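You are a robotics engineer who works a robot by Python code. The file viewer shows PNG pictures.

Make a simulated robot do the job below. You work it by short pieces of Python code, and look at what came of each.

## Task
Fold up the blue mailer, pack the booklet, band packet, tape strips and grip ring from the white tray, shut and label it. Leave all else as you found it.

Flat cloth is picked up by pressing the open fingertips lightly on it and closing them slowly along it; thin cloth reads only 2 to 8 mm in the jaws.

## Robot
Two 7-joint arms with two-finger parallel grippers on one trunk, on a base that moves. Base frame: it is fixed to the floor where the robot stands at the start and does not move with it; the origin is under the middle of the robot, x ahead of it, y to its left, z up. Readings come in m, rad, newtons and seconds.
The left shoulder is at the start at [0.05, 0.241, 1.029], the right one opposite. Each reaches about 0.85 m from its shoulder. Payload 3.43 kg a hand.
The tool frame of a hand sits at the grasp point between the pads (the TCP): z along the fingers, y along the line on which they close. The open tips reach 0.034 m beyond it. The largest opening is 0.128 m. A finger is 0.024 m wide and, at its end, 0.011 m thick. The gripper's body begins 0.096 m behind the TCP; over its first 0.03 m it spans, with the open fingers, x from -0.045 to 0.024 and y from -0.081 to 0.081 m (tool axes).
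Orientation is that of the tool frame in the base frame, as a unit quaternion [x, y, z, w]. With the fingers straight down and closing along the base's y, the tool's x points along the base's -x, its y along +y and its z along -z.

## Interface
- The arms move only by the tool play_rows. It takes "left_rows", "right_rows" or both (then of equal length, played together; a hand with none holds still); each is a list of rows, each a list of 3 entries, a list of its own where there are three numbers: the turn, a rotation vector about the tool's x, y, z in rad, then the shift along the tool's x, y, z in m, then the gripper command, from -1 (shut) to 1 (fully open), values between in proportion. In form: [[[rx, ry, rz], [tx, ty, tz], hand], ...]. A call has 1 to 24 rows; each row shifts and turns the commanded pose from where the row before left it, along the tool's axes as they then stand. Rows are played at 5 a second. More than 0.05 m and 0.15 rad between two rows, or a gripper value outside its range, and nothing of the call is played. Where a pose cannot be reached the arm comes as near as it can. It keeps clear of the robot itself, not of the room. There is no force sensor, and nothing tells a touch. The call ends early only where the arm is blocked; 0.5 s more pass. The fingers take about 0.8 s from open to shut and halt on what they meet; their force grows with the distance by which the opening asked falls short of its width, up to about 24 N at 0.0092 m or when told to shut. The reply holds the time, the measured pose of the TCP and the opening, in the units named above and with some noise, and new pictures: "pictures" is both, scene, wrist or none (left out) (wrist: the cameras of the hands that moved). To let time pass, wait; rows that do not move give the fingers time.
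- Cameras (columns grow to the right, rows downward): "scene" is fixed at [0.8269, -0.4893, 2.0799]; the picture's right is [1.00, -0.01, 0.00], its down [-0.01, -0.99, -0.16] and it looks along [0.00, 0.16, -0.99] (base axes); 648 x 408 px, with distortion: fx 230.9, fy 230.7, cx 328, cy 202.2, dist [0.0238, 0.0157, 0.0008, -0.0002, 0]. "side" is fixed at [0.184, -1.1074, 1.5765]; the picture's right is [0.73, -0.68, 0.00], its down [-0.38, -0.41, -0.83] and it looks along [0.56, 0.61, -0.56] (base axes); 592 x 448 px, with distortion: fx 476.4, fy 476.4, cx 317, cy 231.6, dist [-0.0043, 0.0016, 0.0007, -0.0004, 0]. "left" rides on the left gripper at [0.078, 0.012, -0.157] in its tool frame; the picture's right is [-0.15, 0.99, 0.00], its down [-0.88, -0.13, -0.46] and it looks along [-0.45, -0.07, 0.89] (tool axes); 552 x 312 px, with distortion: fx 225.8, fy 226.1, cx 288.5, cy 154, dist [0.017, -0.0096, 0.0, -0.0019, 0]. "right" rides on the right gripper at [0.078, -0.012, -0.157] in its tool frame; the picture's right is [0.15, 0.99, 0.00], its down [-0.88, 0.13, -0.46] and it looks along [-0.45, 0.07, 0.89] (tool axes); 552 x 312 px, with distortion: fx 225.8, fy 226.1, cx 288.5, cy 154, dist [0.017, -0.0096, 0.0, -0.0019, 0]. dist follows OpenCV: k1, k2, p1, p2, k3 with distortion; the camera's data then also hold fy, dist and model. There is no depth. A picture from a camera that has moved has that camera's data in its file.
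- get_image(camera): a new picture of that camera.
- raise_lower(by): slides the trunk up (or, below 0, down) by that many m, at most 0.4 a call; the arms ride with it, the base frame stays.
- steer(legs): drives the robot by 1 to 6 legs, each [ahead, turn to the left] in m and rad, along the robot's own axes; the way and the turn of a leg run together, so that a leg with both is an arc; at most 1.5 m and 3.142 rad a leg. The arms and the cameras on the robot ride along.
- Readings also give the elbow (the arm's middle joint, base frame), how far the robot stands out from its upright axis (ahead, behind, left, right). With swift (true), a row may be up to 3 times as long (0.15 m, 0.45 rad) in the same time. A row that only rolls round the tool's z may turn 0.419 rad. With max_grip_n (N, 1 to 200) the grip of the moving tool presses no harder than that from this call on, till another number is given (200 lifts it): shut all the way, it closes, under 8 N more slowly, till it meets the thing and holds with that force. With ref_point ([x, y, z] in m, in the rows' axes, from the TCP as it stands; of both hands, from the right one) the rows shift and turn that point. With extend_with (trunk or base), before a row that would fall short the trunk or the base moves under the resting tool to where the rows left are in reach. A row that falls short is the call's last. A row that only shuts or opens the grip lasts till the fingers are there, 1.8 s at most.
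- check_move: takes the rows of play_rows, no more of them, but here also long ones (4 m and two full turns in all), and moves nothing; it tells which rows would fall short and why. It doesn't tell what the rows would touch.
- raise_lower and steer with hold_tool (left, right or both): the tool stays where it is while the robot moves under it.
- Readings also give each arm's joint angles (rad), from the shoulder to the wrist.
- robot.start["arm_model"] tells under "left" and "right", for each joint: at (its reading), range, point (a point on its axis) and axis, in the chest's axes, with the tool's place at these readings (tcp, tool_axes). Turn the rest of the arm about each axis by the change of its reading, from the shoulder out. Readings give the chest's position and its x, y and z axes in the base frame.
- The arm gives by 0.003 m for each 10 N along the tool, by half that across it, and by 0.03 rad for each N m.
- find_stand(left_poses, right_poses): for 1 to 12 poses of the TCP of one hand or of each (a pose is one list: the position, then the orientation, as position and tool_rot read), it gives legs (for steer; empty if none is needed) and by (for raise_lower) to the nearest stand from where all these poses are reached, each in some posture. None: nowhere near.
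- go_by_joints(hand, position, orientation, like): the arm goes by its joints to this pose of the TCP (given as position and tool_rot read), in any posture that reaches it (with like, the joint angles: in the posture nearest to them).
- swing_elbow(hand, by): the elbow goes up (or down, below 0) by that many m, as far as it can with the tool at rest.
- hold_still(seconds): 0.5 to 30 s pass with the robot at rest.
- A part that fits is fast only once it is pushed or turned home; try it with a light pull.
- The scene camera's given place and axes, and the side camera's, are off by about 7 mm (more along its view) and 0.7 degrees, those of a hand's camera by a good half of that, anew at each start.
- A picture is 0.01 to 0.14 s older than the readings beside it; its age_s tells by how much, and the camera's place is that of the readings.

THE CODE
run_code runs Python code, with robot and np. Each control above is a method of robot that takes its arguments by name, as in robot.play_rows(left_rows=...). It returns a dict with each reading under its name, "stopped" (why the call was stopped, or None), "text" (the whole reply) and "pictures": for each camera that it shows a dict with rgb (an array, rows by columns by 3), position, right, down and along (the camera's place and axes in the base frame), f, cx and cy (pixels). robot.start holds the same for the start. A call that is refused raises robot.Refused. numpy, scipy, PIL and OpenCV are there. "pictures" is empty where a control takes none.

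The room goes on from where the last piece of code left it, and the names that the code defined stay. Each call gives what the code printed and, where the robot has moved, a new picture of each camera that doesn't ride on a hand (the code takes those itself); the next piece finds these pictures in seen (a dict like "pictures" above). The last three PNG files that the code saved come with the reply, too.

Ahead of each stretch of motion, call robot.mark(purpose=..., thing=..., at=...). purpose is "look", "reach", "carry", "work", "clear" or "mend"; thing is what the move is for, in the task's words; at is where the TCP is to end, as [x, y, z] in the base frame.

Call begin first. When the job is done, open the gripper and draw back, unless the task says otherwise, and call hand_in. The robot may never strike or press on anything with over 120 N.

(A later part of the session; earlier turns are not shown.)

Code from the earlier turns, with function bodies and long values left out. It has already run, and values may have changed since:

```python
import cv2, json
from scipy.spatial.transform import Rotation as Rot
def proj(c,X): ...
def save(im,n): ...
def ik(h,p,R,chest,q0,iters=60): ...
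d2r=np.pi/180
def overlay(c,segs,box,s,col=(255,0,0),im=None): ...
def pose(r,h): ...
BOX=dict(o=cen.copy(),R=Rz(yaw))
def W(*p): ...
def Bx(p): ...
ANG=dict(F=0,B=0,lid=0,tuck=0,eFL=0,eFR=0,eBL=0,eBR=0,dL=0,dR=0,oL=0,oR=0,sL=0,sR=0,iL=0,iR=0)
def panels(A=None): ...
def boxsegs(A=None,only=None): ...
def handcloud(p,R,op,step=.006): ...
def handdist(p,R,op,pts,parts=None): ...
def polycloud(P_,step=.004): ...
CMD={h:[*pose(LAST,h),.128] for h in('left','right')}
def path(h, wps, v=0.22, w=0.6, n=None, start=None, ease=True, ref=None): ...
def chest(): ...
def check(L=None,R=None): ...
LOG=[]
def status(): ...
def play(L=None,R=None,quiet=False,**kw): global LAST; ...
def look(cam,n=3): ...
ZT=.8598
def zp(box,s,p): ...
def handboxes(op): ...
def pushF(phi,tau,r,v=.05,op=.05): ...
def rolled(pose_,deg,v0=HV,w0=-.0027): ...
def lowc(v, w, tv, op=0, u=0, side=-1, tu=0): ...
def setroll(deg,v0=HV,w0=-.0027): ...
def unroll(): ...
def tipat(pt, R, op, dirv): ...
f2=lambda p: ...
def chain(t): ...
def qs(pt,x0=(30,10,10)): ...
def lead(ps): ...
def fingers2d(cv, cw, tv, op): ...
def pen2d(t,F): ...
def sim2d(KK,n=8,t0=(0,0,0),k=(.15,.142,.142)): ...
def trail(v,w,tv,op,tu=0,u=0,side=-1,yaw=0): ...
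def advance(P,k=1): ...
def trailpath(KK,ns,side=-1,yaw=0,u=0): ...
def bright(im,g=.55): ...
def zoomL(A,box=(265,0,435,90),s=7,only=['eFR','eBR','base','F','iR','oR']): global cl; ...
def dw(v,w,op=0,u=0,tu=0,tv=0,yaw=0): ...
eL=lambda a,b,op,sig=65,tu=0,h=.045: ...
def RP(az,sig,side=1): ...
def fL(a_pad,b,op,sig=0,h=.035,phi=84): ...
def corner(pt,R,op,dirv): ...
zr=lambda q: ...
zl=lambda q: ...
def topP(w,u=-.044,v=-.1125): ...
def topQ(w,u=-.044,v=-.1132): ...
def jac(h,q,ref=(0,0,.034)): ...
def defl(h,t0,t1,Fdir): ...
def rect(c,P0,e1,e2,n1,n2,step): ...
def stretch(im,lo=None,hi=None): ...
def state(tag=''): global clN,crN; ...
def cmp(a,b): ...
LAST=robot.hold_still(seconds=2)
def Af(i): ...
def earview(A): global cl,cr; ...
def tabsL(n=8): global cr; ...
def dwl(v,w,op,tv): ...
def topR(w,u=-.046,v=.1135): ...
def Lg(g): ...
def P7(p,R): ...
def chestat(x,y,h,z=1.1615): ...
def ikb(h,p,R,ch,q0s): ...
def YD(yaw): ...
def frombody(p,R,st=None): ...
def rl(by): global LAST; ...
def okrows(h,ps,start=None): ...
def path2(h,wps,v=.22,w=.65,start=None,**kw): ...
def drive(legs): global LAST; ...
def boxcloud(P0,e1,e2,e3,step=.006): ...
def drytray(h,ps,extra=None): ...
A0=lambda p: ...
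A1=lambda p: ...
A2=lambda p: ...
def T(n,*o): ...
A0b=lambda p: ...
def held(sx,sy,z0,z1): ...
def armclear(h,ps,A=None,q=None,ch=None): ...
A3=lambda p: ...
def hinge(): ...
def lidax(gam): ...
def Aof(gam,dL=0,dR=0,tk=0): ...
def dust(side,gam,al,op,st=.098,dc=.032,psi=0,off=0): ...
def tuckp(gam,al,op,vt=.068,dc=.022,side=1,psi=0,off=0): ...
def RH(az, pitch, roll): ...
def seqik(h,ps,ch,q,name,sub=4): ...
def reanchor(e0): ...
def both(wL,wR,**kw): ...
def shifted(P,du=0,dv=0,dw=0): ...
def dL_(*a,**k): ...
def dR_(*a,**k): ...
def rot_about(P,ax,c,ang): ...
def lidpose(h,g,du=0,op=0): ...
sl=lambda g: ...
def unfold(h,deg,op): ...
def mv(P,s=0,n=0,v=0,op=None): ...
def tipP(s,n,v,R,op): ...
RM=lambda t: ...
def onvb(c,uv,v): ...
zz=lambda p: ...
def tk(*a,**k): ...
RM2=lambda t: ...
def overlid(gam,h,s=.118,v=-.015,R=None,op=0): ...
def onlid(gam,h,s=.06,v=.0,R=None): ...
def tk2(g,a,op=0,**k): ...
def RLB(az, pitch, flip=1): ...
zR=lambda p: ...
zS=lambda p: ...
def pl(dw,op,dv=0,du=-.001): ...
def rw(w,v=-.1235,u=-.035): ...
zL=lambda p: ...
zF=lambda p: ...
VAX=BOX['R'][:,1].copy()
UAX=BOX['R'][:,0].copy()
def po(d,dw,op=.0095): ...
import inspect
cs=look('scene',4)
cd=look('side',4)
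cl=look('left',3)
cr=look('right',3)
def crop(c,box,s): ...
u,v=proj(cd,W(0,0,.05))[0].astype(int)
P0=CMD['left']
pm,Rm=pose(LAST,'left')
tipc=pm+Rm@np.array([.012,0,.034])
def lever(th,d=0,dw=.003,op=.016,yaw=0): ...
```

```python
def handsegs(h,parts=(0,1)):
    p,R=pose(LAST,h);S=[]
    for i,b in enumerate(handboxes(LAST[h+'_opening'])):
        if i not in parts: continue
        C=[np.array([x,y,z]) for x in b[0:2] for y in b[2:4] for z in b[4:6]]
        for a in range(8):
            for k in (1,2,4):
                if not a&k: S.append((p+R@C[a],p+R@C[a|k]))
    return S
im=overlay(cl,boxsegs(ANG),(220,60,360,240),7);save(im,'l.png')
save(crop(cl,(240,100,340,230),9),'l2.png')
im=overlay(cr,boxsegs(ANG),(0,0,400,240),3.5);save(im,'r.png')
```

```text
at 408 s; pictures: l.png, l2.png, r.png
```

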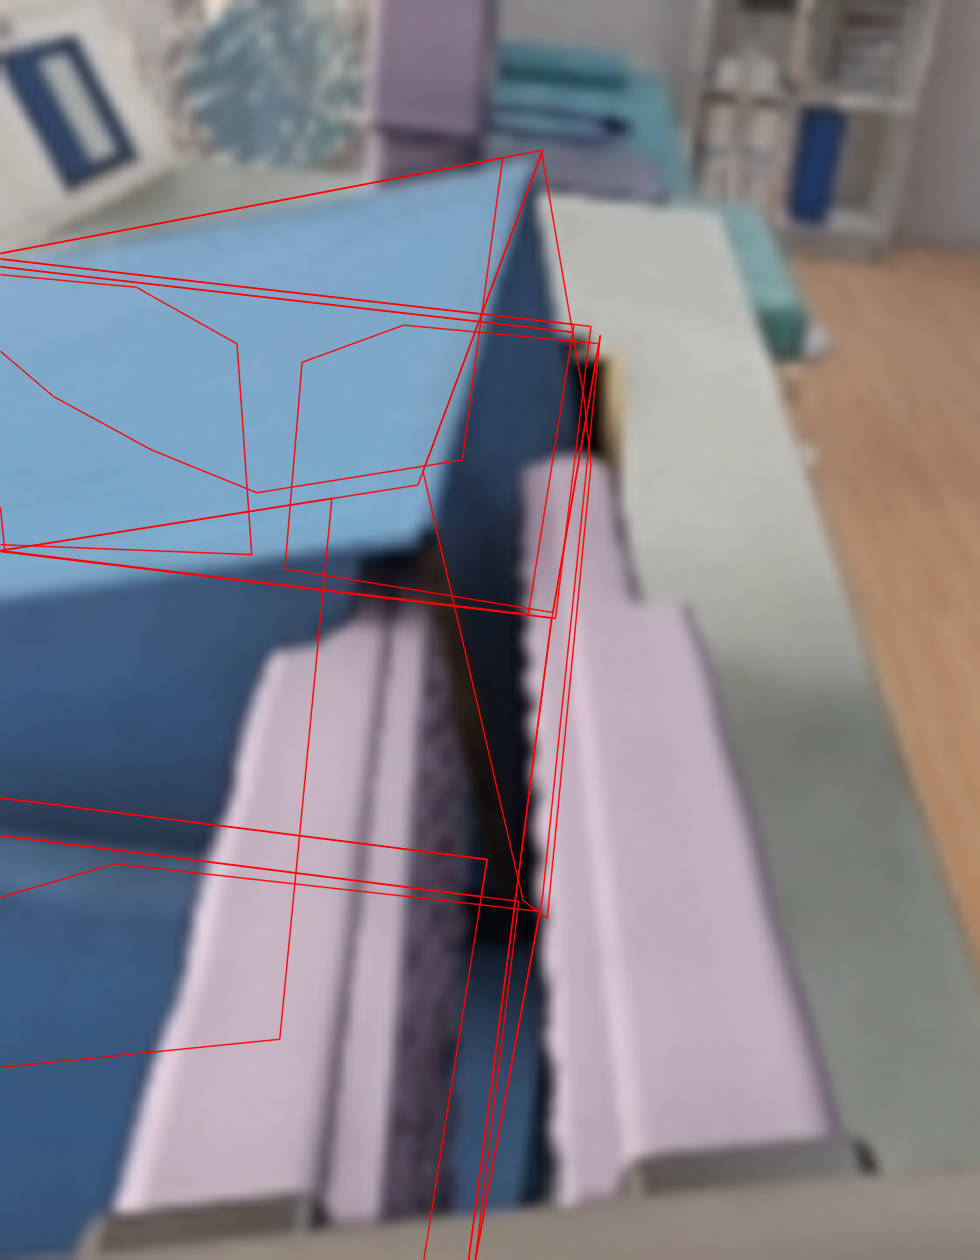

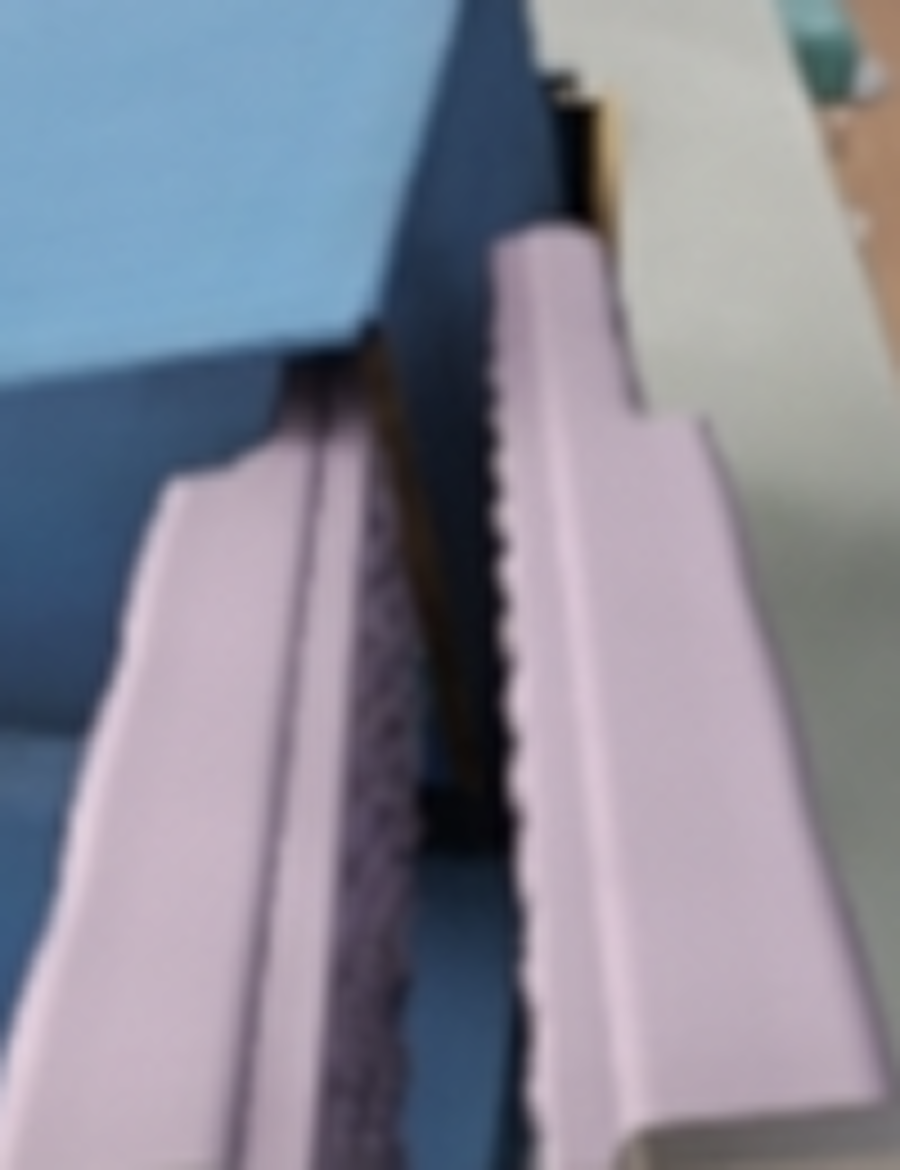

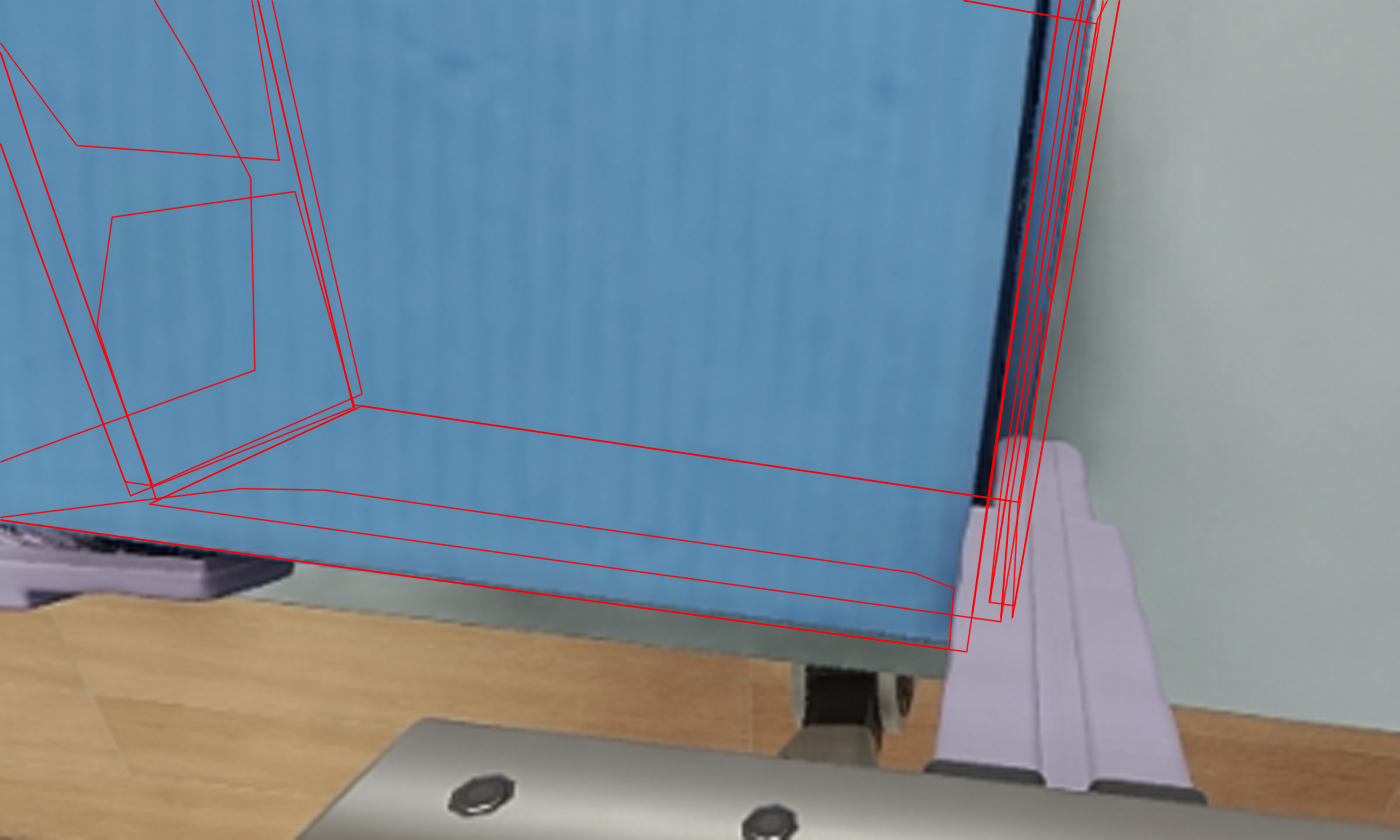

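```python
Pl=lever(9,d=.002,dw=.006,op=.0095)
ps=path('left',[Pl],n=6)
print(check(L=ps))
print('min z',handcloud(*Pl,.02)[:,2].min()-ZT)
robot.mark(purpose='mend',thing='blue mailer (finger wedged under the lid)',at=list(map(float,Pl[0])))
play(L=ps)
cl=look('left',3);cr=look('right',3)
save(crop(cl,(160,40,400,260),5),'l.png');save(crop(cr,(0,0,400,240),3.5),'r.png')
```

```text
every row is in reach
min z 0.006621494033091868
t 409.9
  left uvw [-70.0651 104.3851  97.6   ] err(box,mm) [-2.9 -8.5  2.8] rot [ 0.014 -0.002 -0.018] open 0.0094
  right uvw [ -33.9953 -118.5858  109.2   ] err(box,mm) [ 1.   1.9 11.2] rot [ 0.024 -0.007  0.003] open 0.0
at 410 s; pictures: scene, side, l.png, r.png
```

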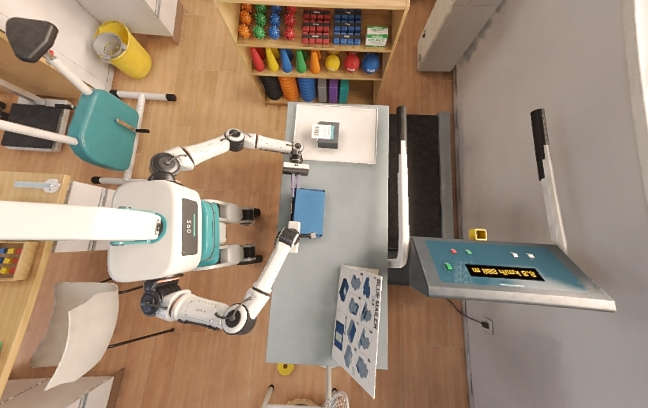

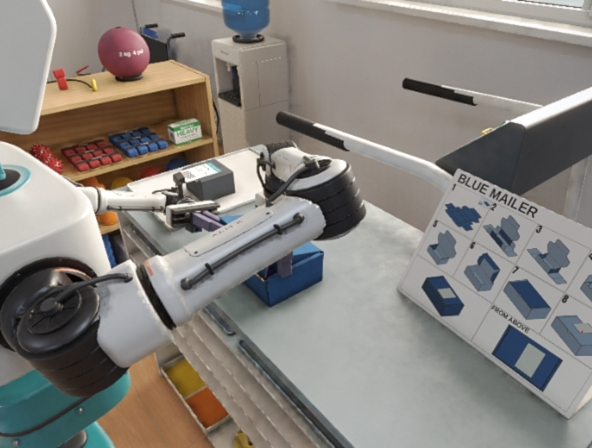

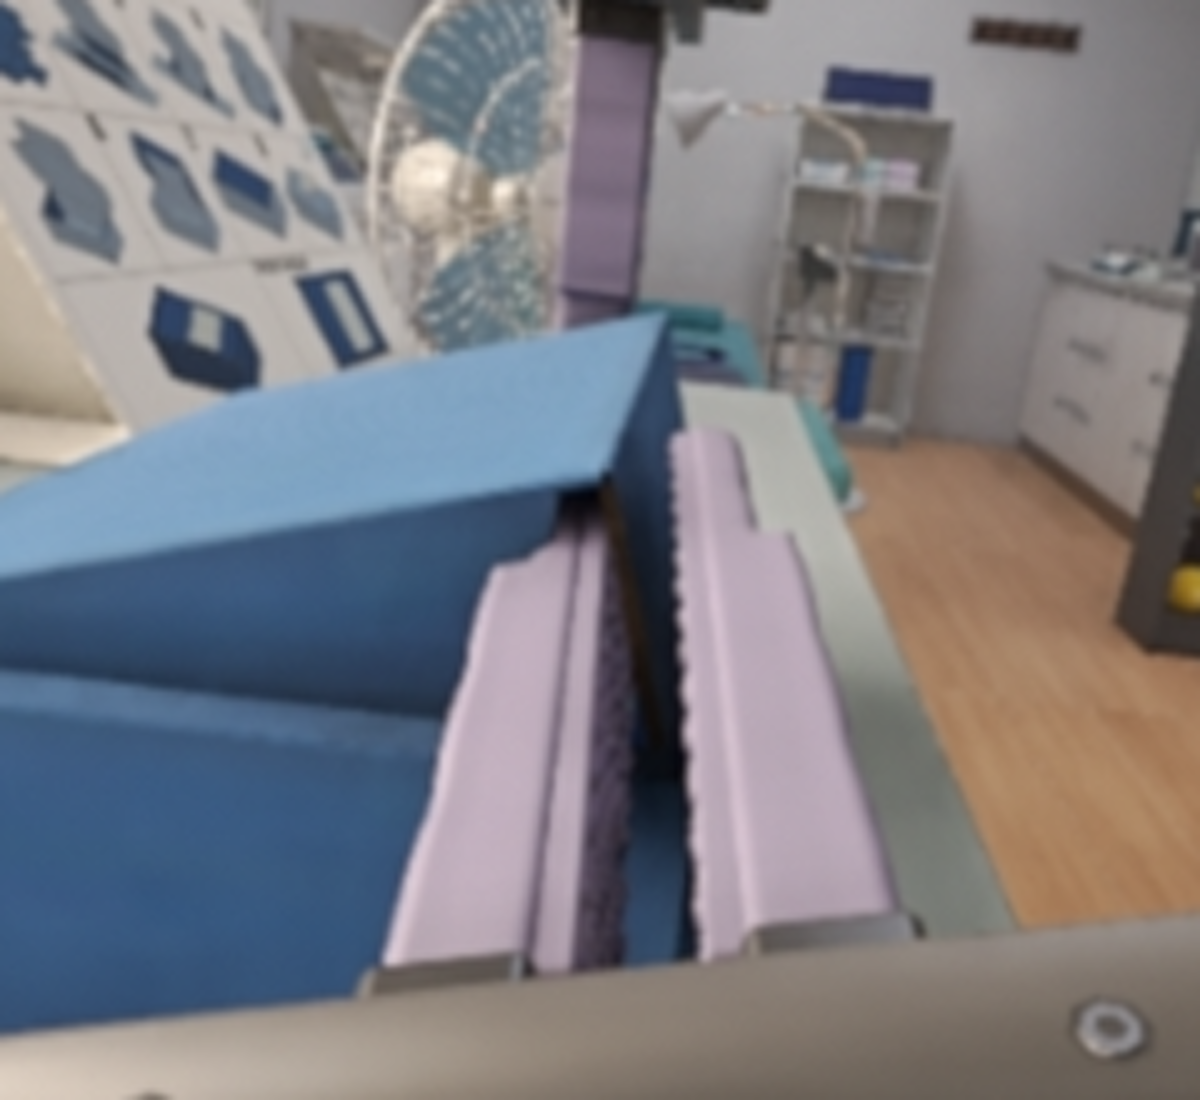

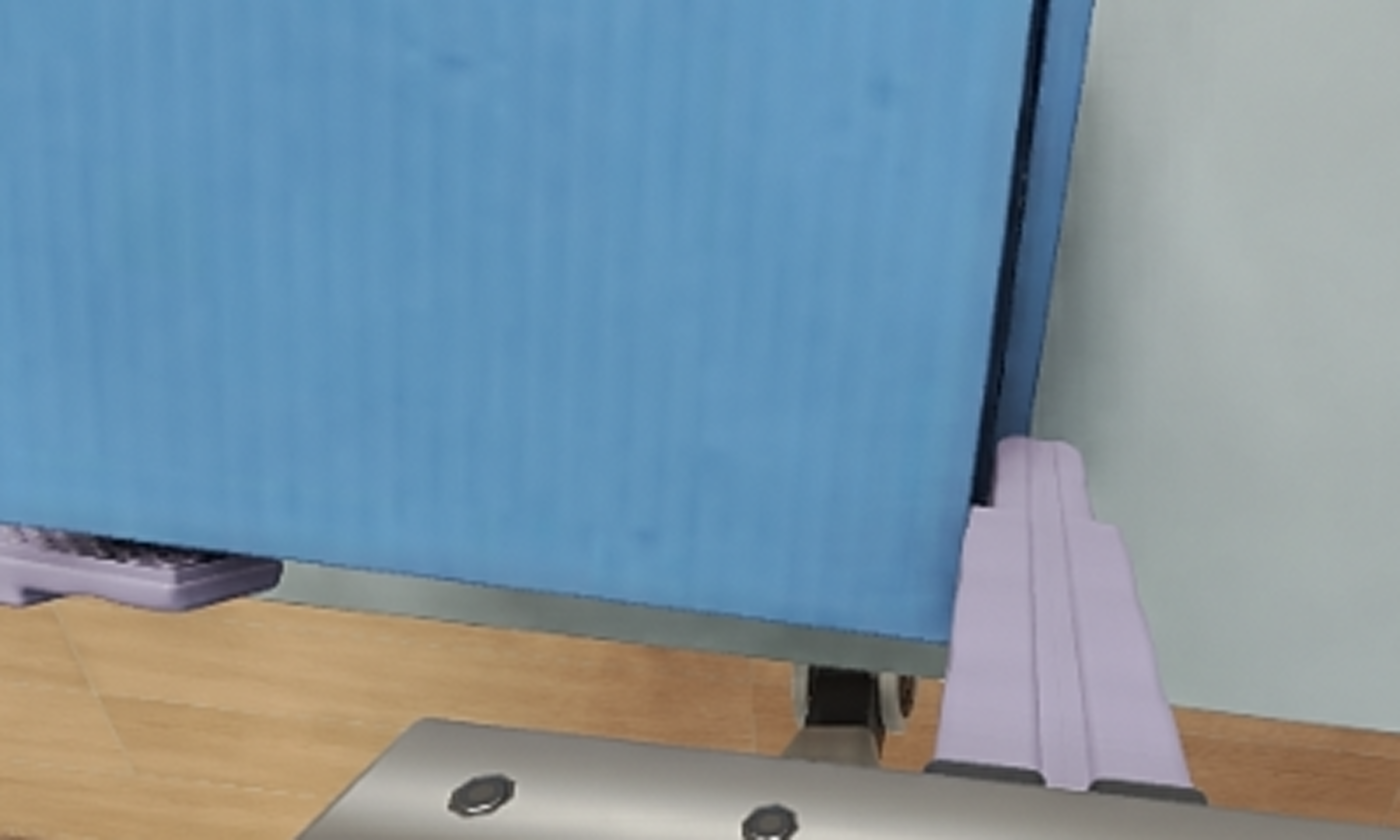

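```python
cs2=look('scene',4);cd2=look('side',4)
save(np.vstack([crop(cd,(90,150,260,250),7),crop(cd2,(90,150,260,250),7)]),'d.png')
save(np.hstack([crop(cs,(260,100,390,250),6),crop(cs2,(260,100,390,250),6)]),'s.png')
q=np.array(LAST['left_joint angles']);print(q, LAST['left_elbow'] if 'left_elbow' in LAST else [k for k in LAST])
p,R=pose(LAST,'left');q2,ep,er,mg,pts=ik('left',p,R,chest(),q,0);print(np.round(pts,3),ep,er)
for t,c,r in LOG[-6:]:
    p,R=pose(r,'left');print(t,np.round((p-c['left'][0])@BOX['R']*1e3,1),np.round(Rot.from_matrix(R@c['left'][1].T).as_rotvec(),3))
```

```text
[ 0.84   0.625 -1.103  0.82  -0.278  1.573 -1.719] [0.3767, -0.0241, 1.0457]
[[ 0.196 -0.275  1.214]
 [ 0.19  -0.21   1.214]
 [ 0.24  -0.151  1.164]
 [ 0.374 -0.024  1.047]
 [ 0.46  -0.01   1.003]
 [ 0.649 -0.018  0.926]
 [ 0.65  -0.072  0.934]] 0.002050514950359364 0.001737071845163858
401.1 [-2.3 -0.4  1.2] [-0.006  0.002 -0.007]
404.1 [-3.9 -0.6  2.3] [-0.017  0.017 -0.014]
405.7 [-2.2 -1.   0.9] [ 0.003  0.006 -0.003]
407.1 [-3.  -0.5  0.8] [ 0.001  0.004 -0.003]
408.4 [-2.4 -9.2  1. ] [-0.001  0.003 -0.01 ]
409.9 [-2.9 -8.5  2.8] [ 0.014 -0.002 -0.018]
at 410 s; pictures: d.png, s.png
```

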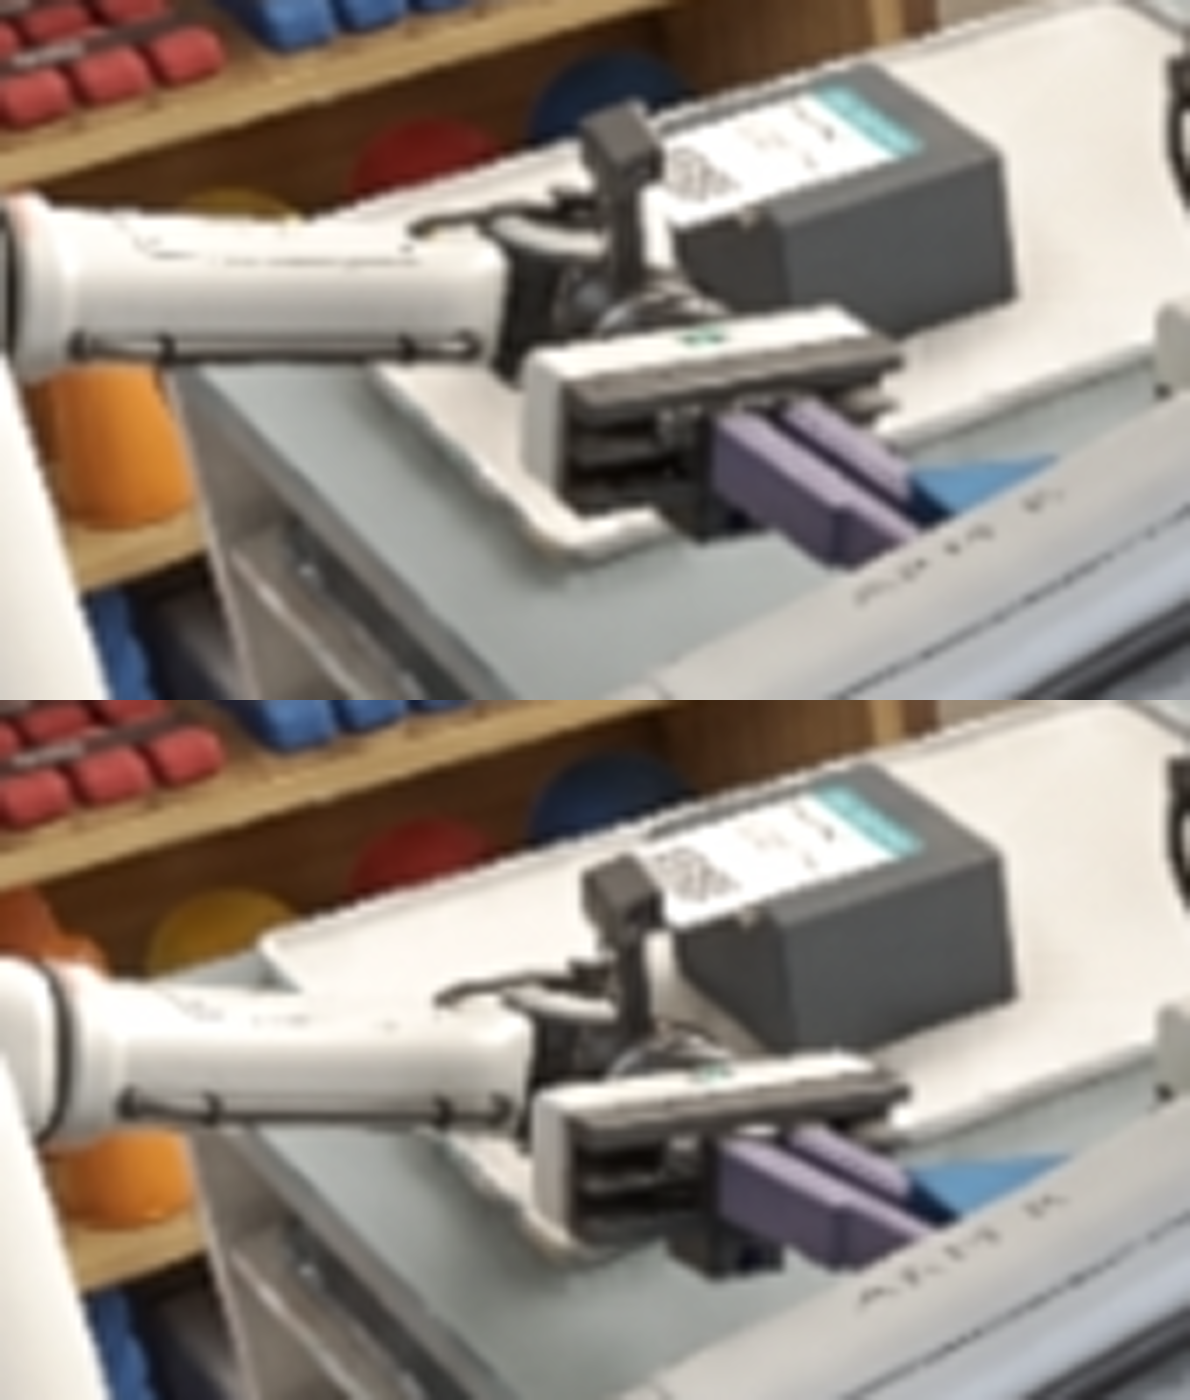

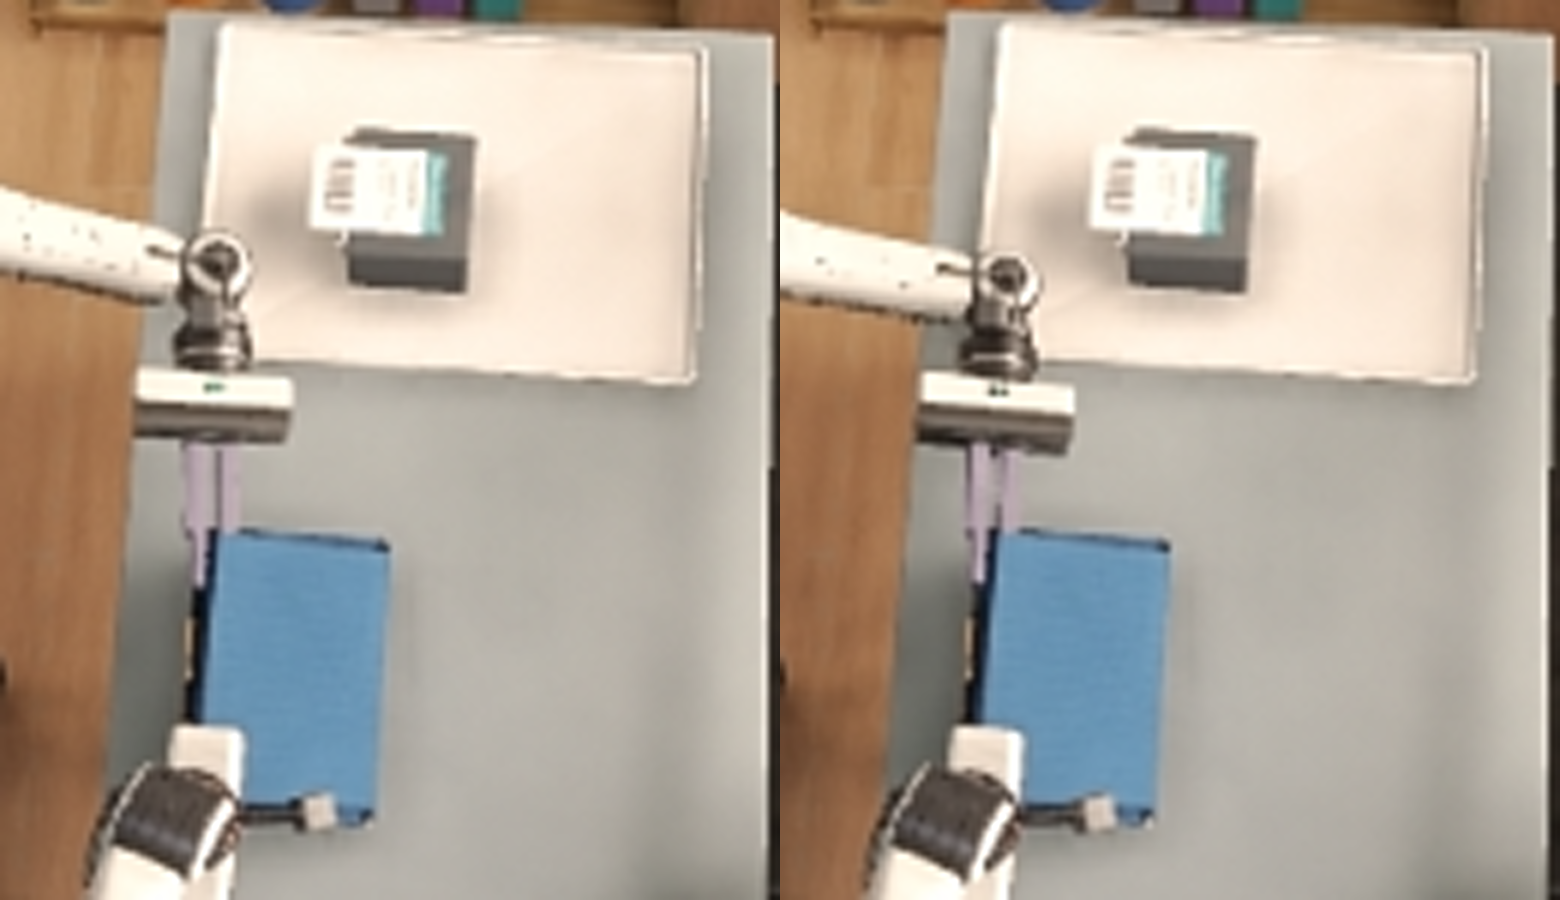

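```python
Pl=shifted(CMD['left'],0,.009,.001)
Pr=rw(.060,-.1225,-.035)
psR=path('right',[Pr],n=2);psL=[list(CMD['left'])]+path('left',[Pl],n=4)
robot.mark(purpose='mend',thing='blue mailer (finger wedged under the lid)',at=list(map(float,Pl[0])))
play(L=psL,R=psR)
cl=look('left',3);cr=look('right',3)
save(crop(cl,(160,40,400,260),5),'l.png');save(crop(cr,(0,0,400,240),3.5),'r.png')
```

```text
t 411.2
  left uvw [-69.4286 108.0409  99.    ] err(box,mm) [ -2.3 -13.8   3.2] rot [ 0.01   0.001 -0.021] open 0.0093
  right uvw [ -34.1476 -116.4913  108.6   ] err(box,mm) [ 0.9  6.  14.6] rot [ 0.04  -0.013  0.005] open 0.0
at 411 s; pictures: scene, side, l.png, r.png
```

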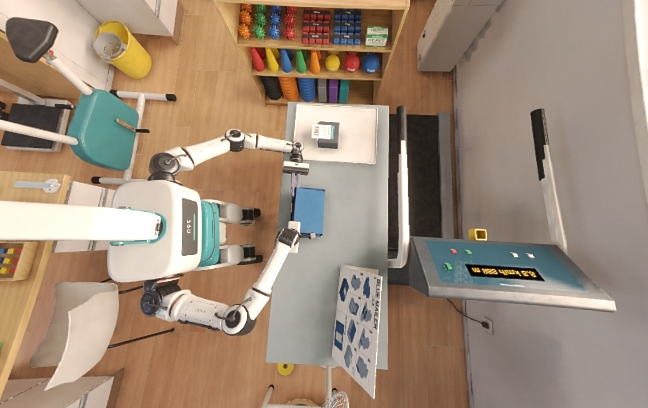

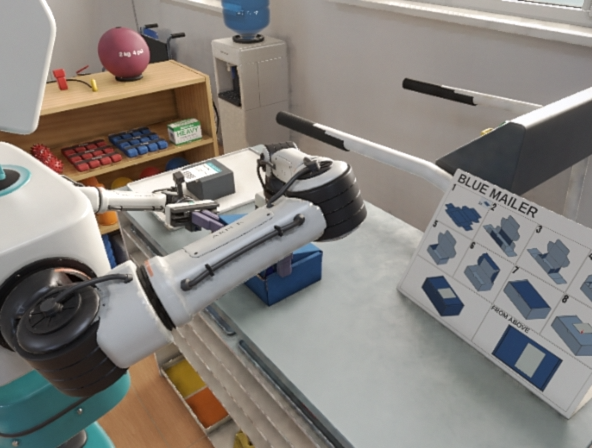

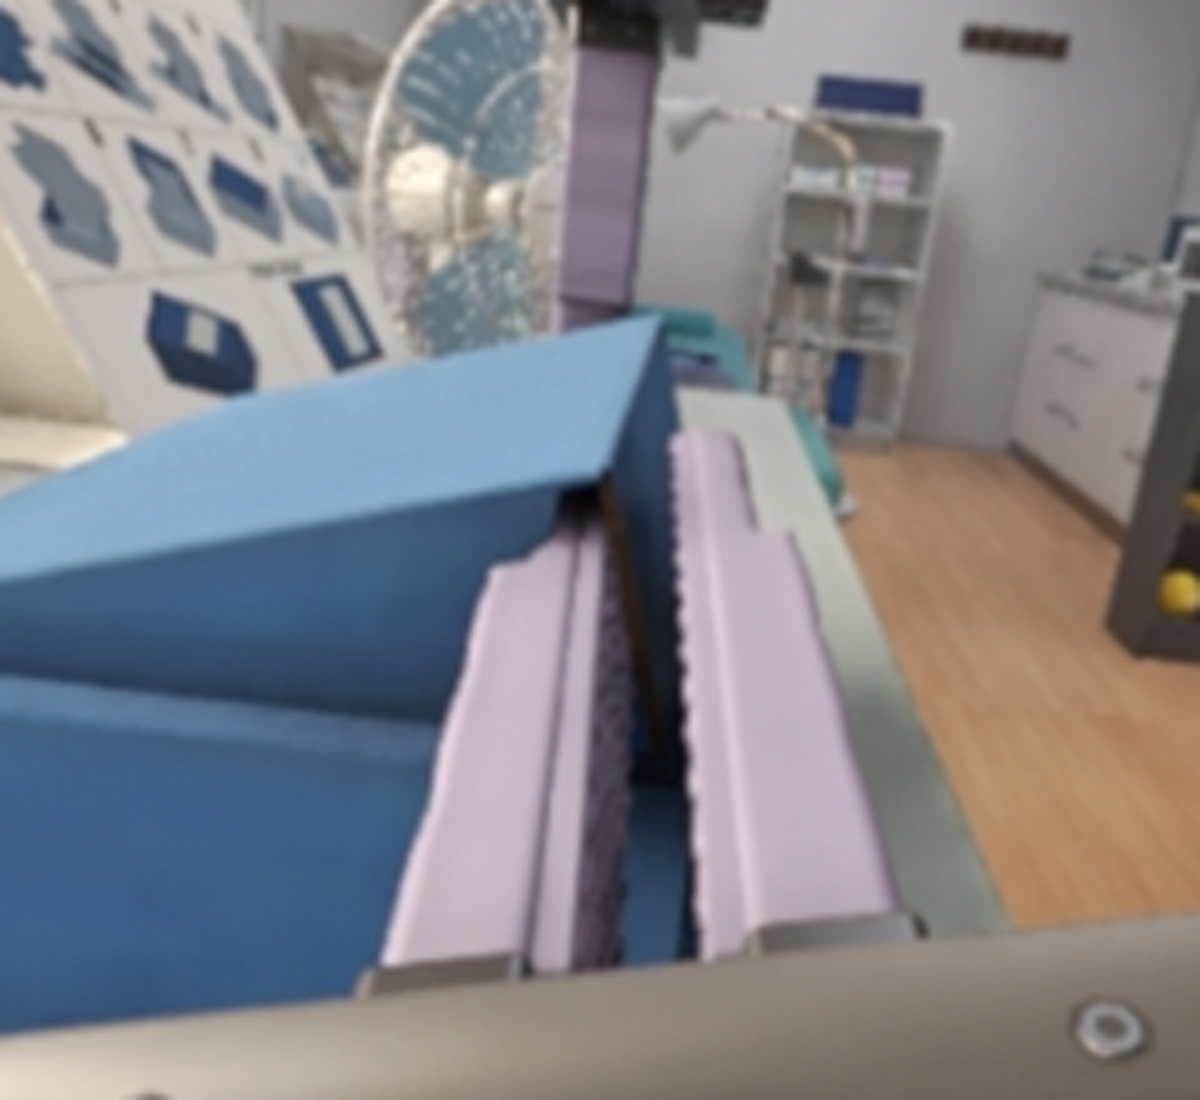

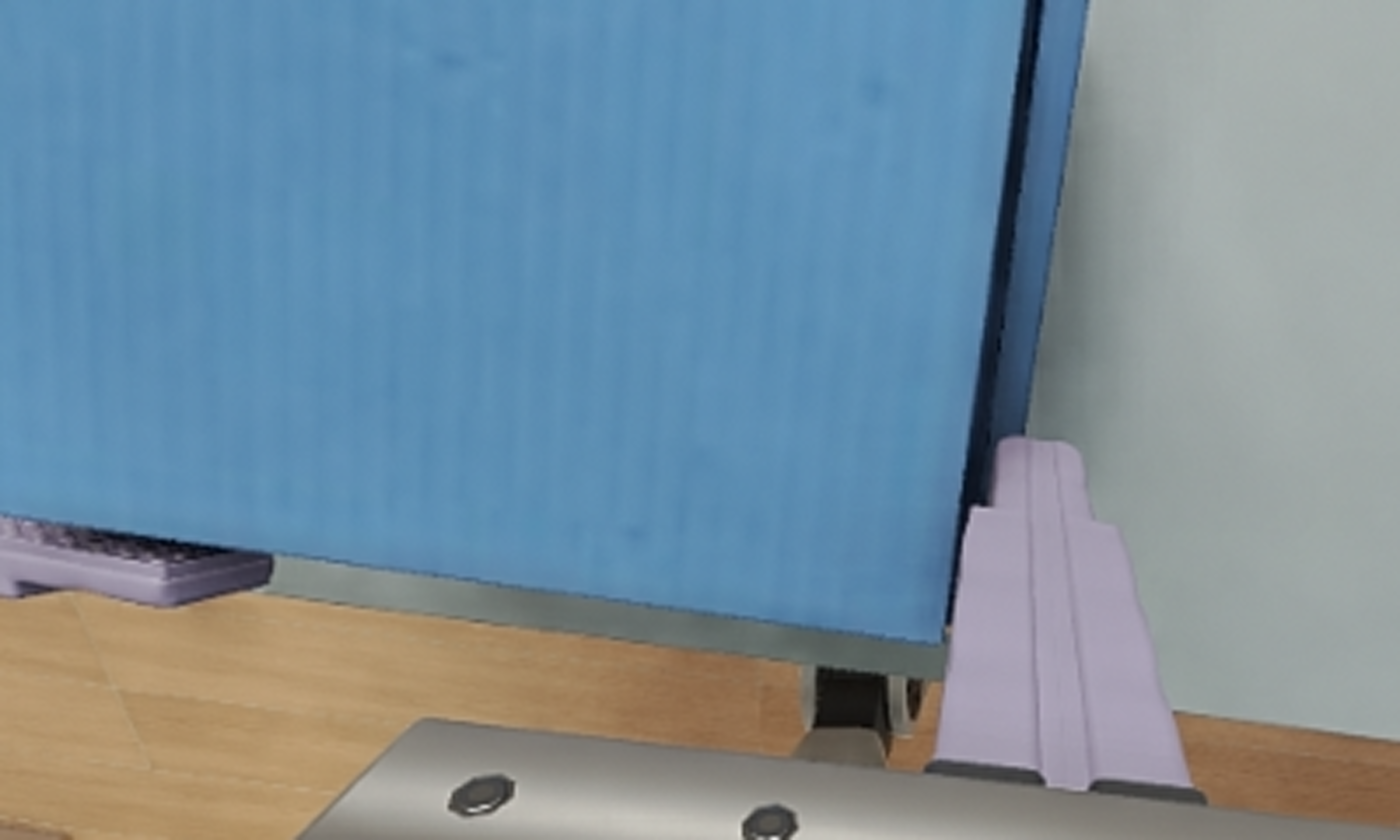

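```python
pm,Rm=pose(LAST,'left')
Prel=[pm+UAX*.0023-VAX*.001-np.array([0,0,.001]),CMD['left'][1],.0095]
HG=W(*hinge())
arc=[rot_about(Prel,VAX,HG,a*d2r) for a in (3.5,7,10.5)]
psL=path('left',[Prel],n=2)+path('left',arc,n=6,start=Prel)
psR=path('right',[rw(.0655,-.117,-.035)],n=3)
print(Bx(arc[-1][0]),check(L=psL,R=psR));drytray('left',psL)
Aq=Aof(28,90,90,90);print('right hand to raised lid',handdist(*psR[-1],np.vstack([polycloud(v) for k,v in panels(Aq).items() if k in('lid','tuck','dR')])+VAX*.007))
```

```text
[-0.0607  0.107   0.1246] every row is in reach
 0 [ 0.655 -0.24   0.959] g0.009 ik 0/0.00 mg0.40(j6) disp 32 box -2 hh 148 
 1 [ 0.654 -0.247  0.96 ] g0.009 ik 0/0.00 mg0.43(j6) disp 33 box -1 hh 141 
 2 [ 0.655 -0.248  0.964] g0.009 ik 0/0.00 mg0.45(j6) disp 34 box -2 hh 139 
 3 [ 0.655 -0.248  0.969] g0.009 ik 0/0.00 mg0.46(j6) disp 35 box -4 hh 136 
 4 [ 0.657 -0.248  0.974] g0.009 ik 0/0.00 mg0.48(j6) disp 36 box -5 hh 134 
 5 [ 0.658 -0.248  0.979] g0.009 ik 0/0.00 mg0.50(j6) disp 37 box -5 hh 131 
 6 [ 0.659 -0.248  0.983] g0.009 ik 0/0.00 mg0.52(j6) disp 39 box -5 hh 130 
 7 [ 0.66  -0.248  0.987] g0.009 ik 0/0.00 mg0.53(j6) disp 40 box -5 hh 128 
right hand to raised lid 0.0009999999999999766
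at 411 s; pictures: scene, side
```

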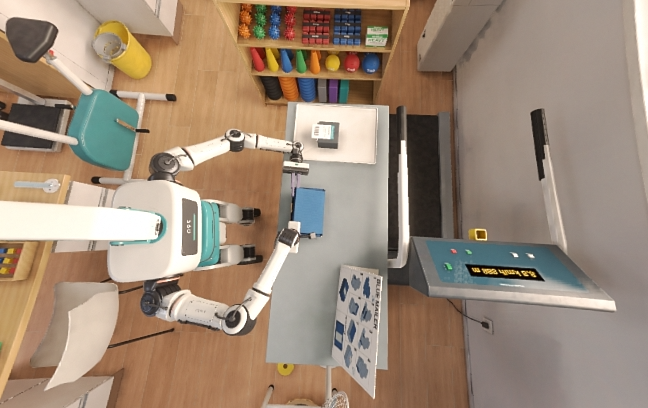

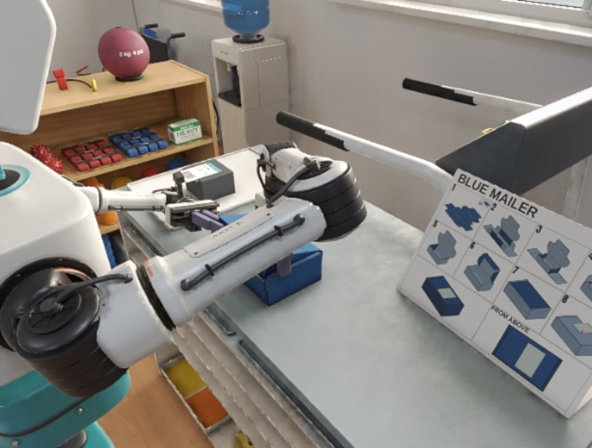

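```python
Pr=rot_about(rw(.0745,-.117,-.035),UAX,W(-.035,-.113,.0745),6*d2r);Pr=shifted(Pr,0,.0005,-.009)
psR=path('right',[Pr],n=3)
psL=path('left',[Prel],n=3)+path('left',arc,n=6,start=Prel)
print(check(L=psL,R=psR))
robot.mark(purpose='mend',thing='blue mailer (lift the tuck out to free the finger)',at=list(map(float,arc[-1][0])))
play(L=psL,R=psR)
cl=look('left',3);cr=look('right',3);cd=look('side',3)
save(crop(cl,(120,40,400,280),4.5),'l.png');save(crop(cr,(0,0,400,240),3.5),'r.png');save(crop(cd,(190,180,350,320),7),'d.png')
```

```text
every row is in reach
t 413.6
  left uvw [-64.148  107.1215 126.7   ] err(box,mm) [-3.5  0.1  2.1] rot [-0.002  0.007  0.001] open 0.01
  right uvw [ -33.3751 -118.8415  108.1   ] err(box,mm) [1.6 1.2 9.2] rot [ 0.013 -0.007  0.002] open 0.0
at 414 s; pictures: scene, side, l.png, r.png, d.png
```

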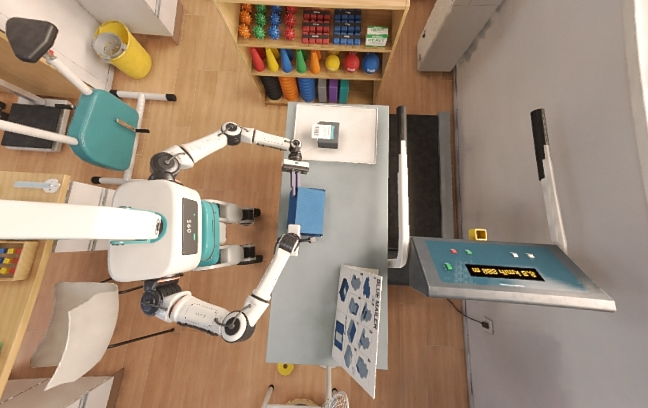

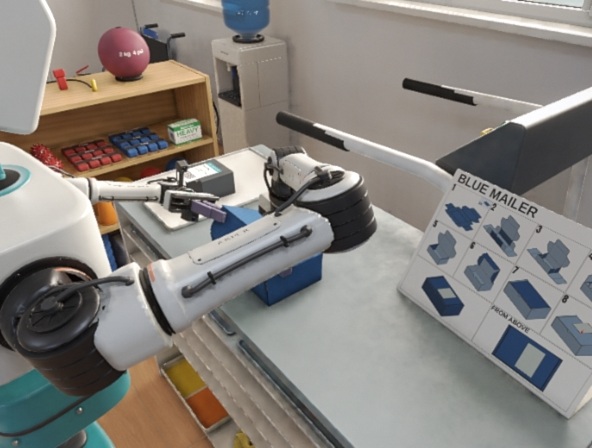

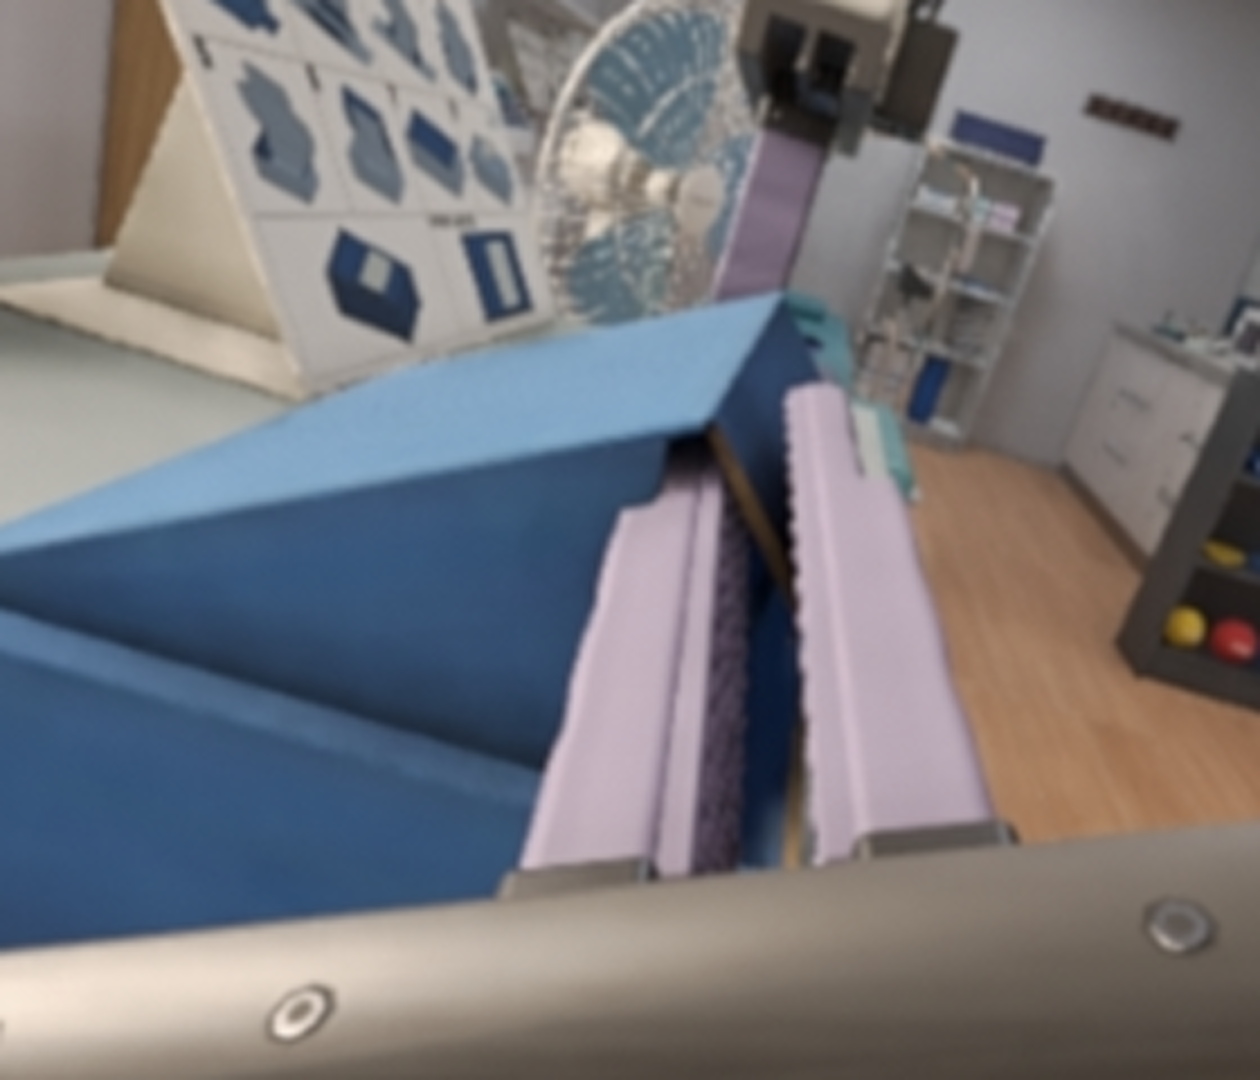

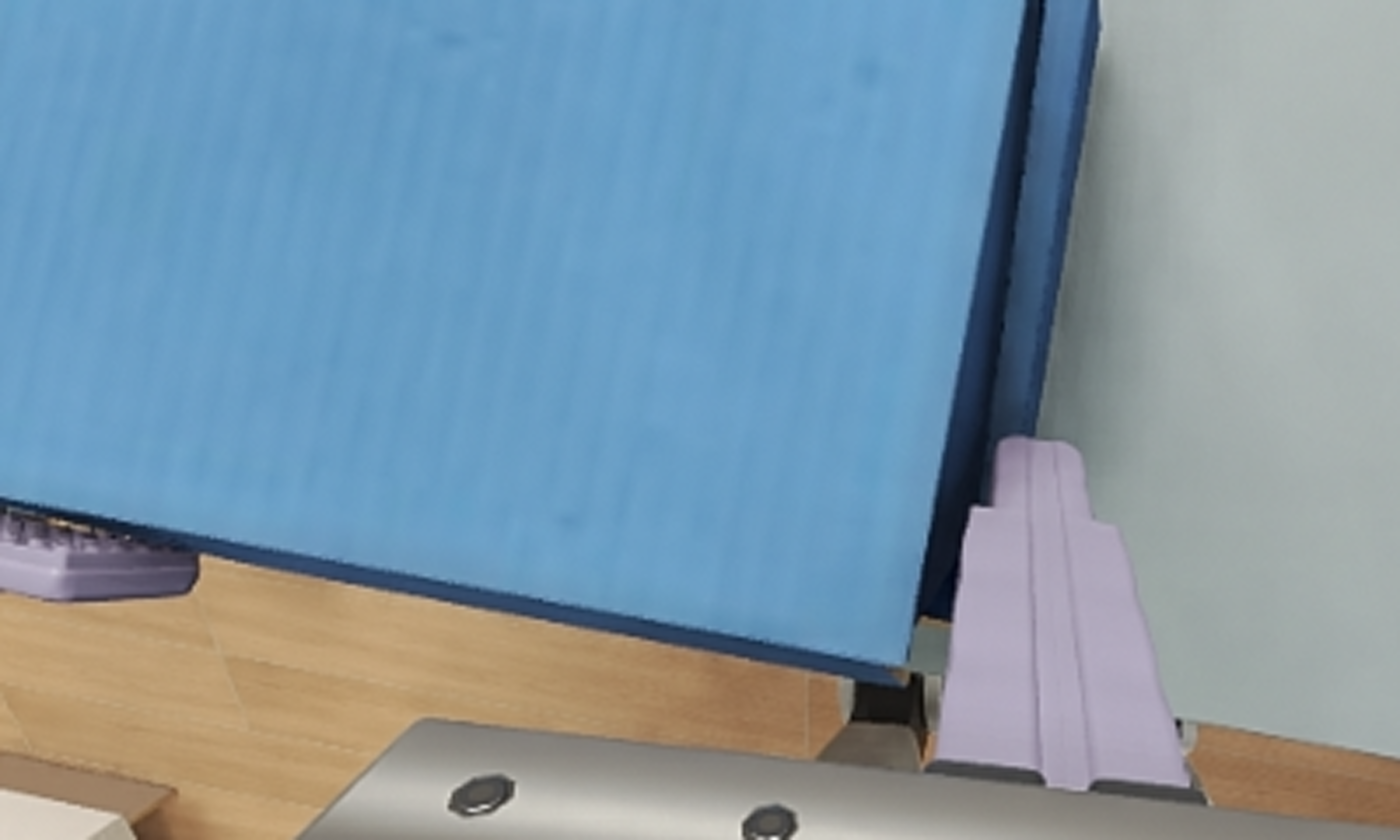

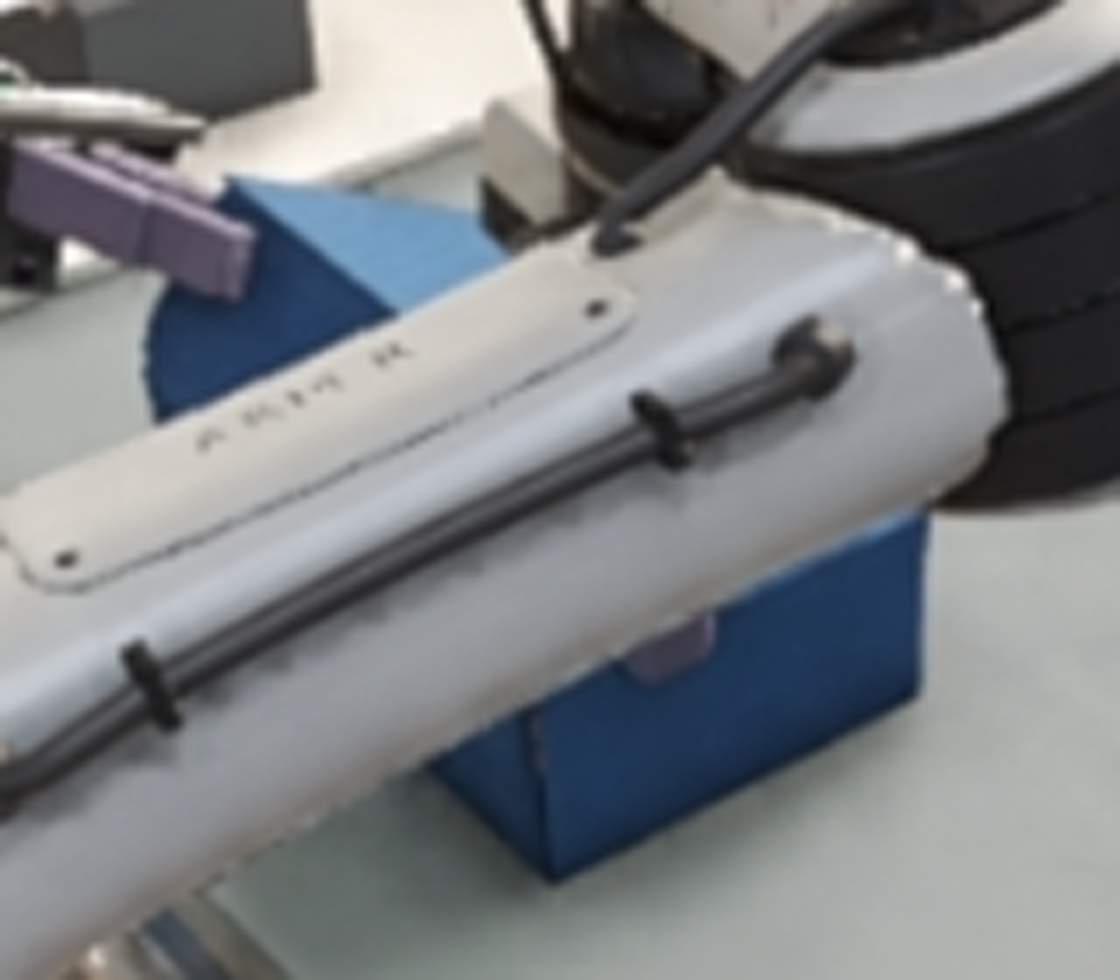

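```python
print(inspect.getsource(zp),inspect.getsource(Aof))
cs=look('scene',4)
save(crop(cl,(60,80,360,290),4.5),'l.png');save(crop(cs,(270,170,340,250),12),'s.png')
```

```text
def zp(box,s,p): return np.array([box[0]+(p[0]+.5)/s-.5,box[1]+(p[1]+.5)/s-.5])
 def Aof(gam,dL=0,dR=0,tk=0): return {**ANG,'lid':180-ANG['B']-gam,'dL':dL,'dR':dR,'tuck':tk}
at 414 s; pictures: l.png, s.png
```

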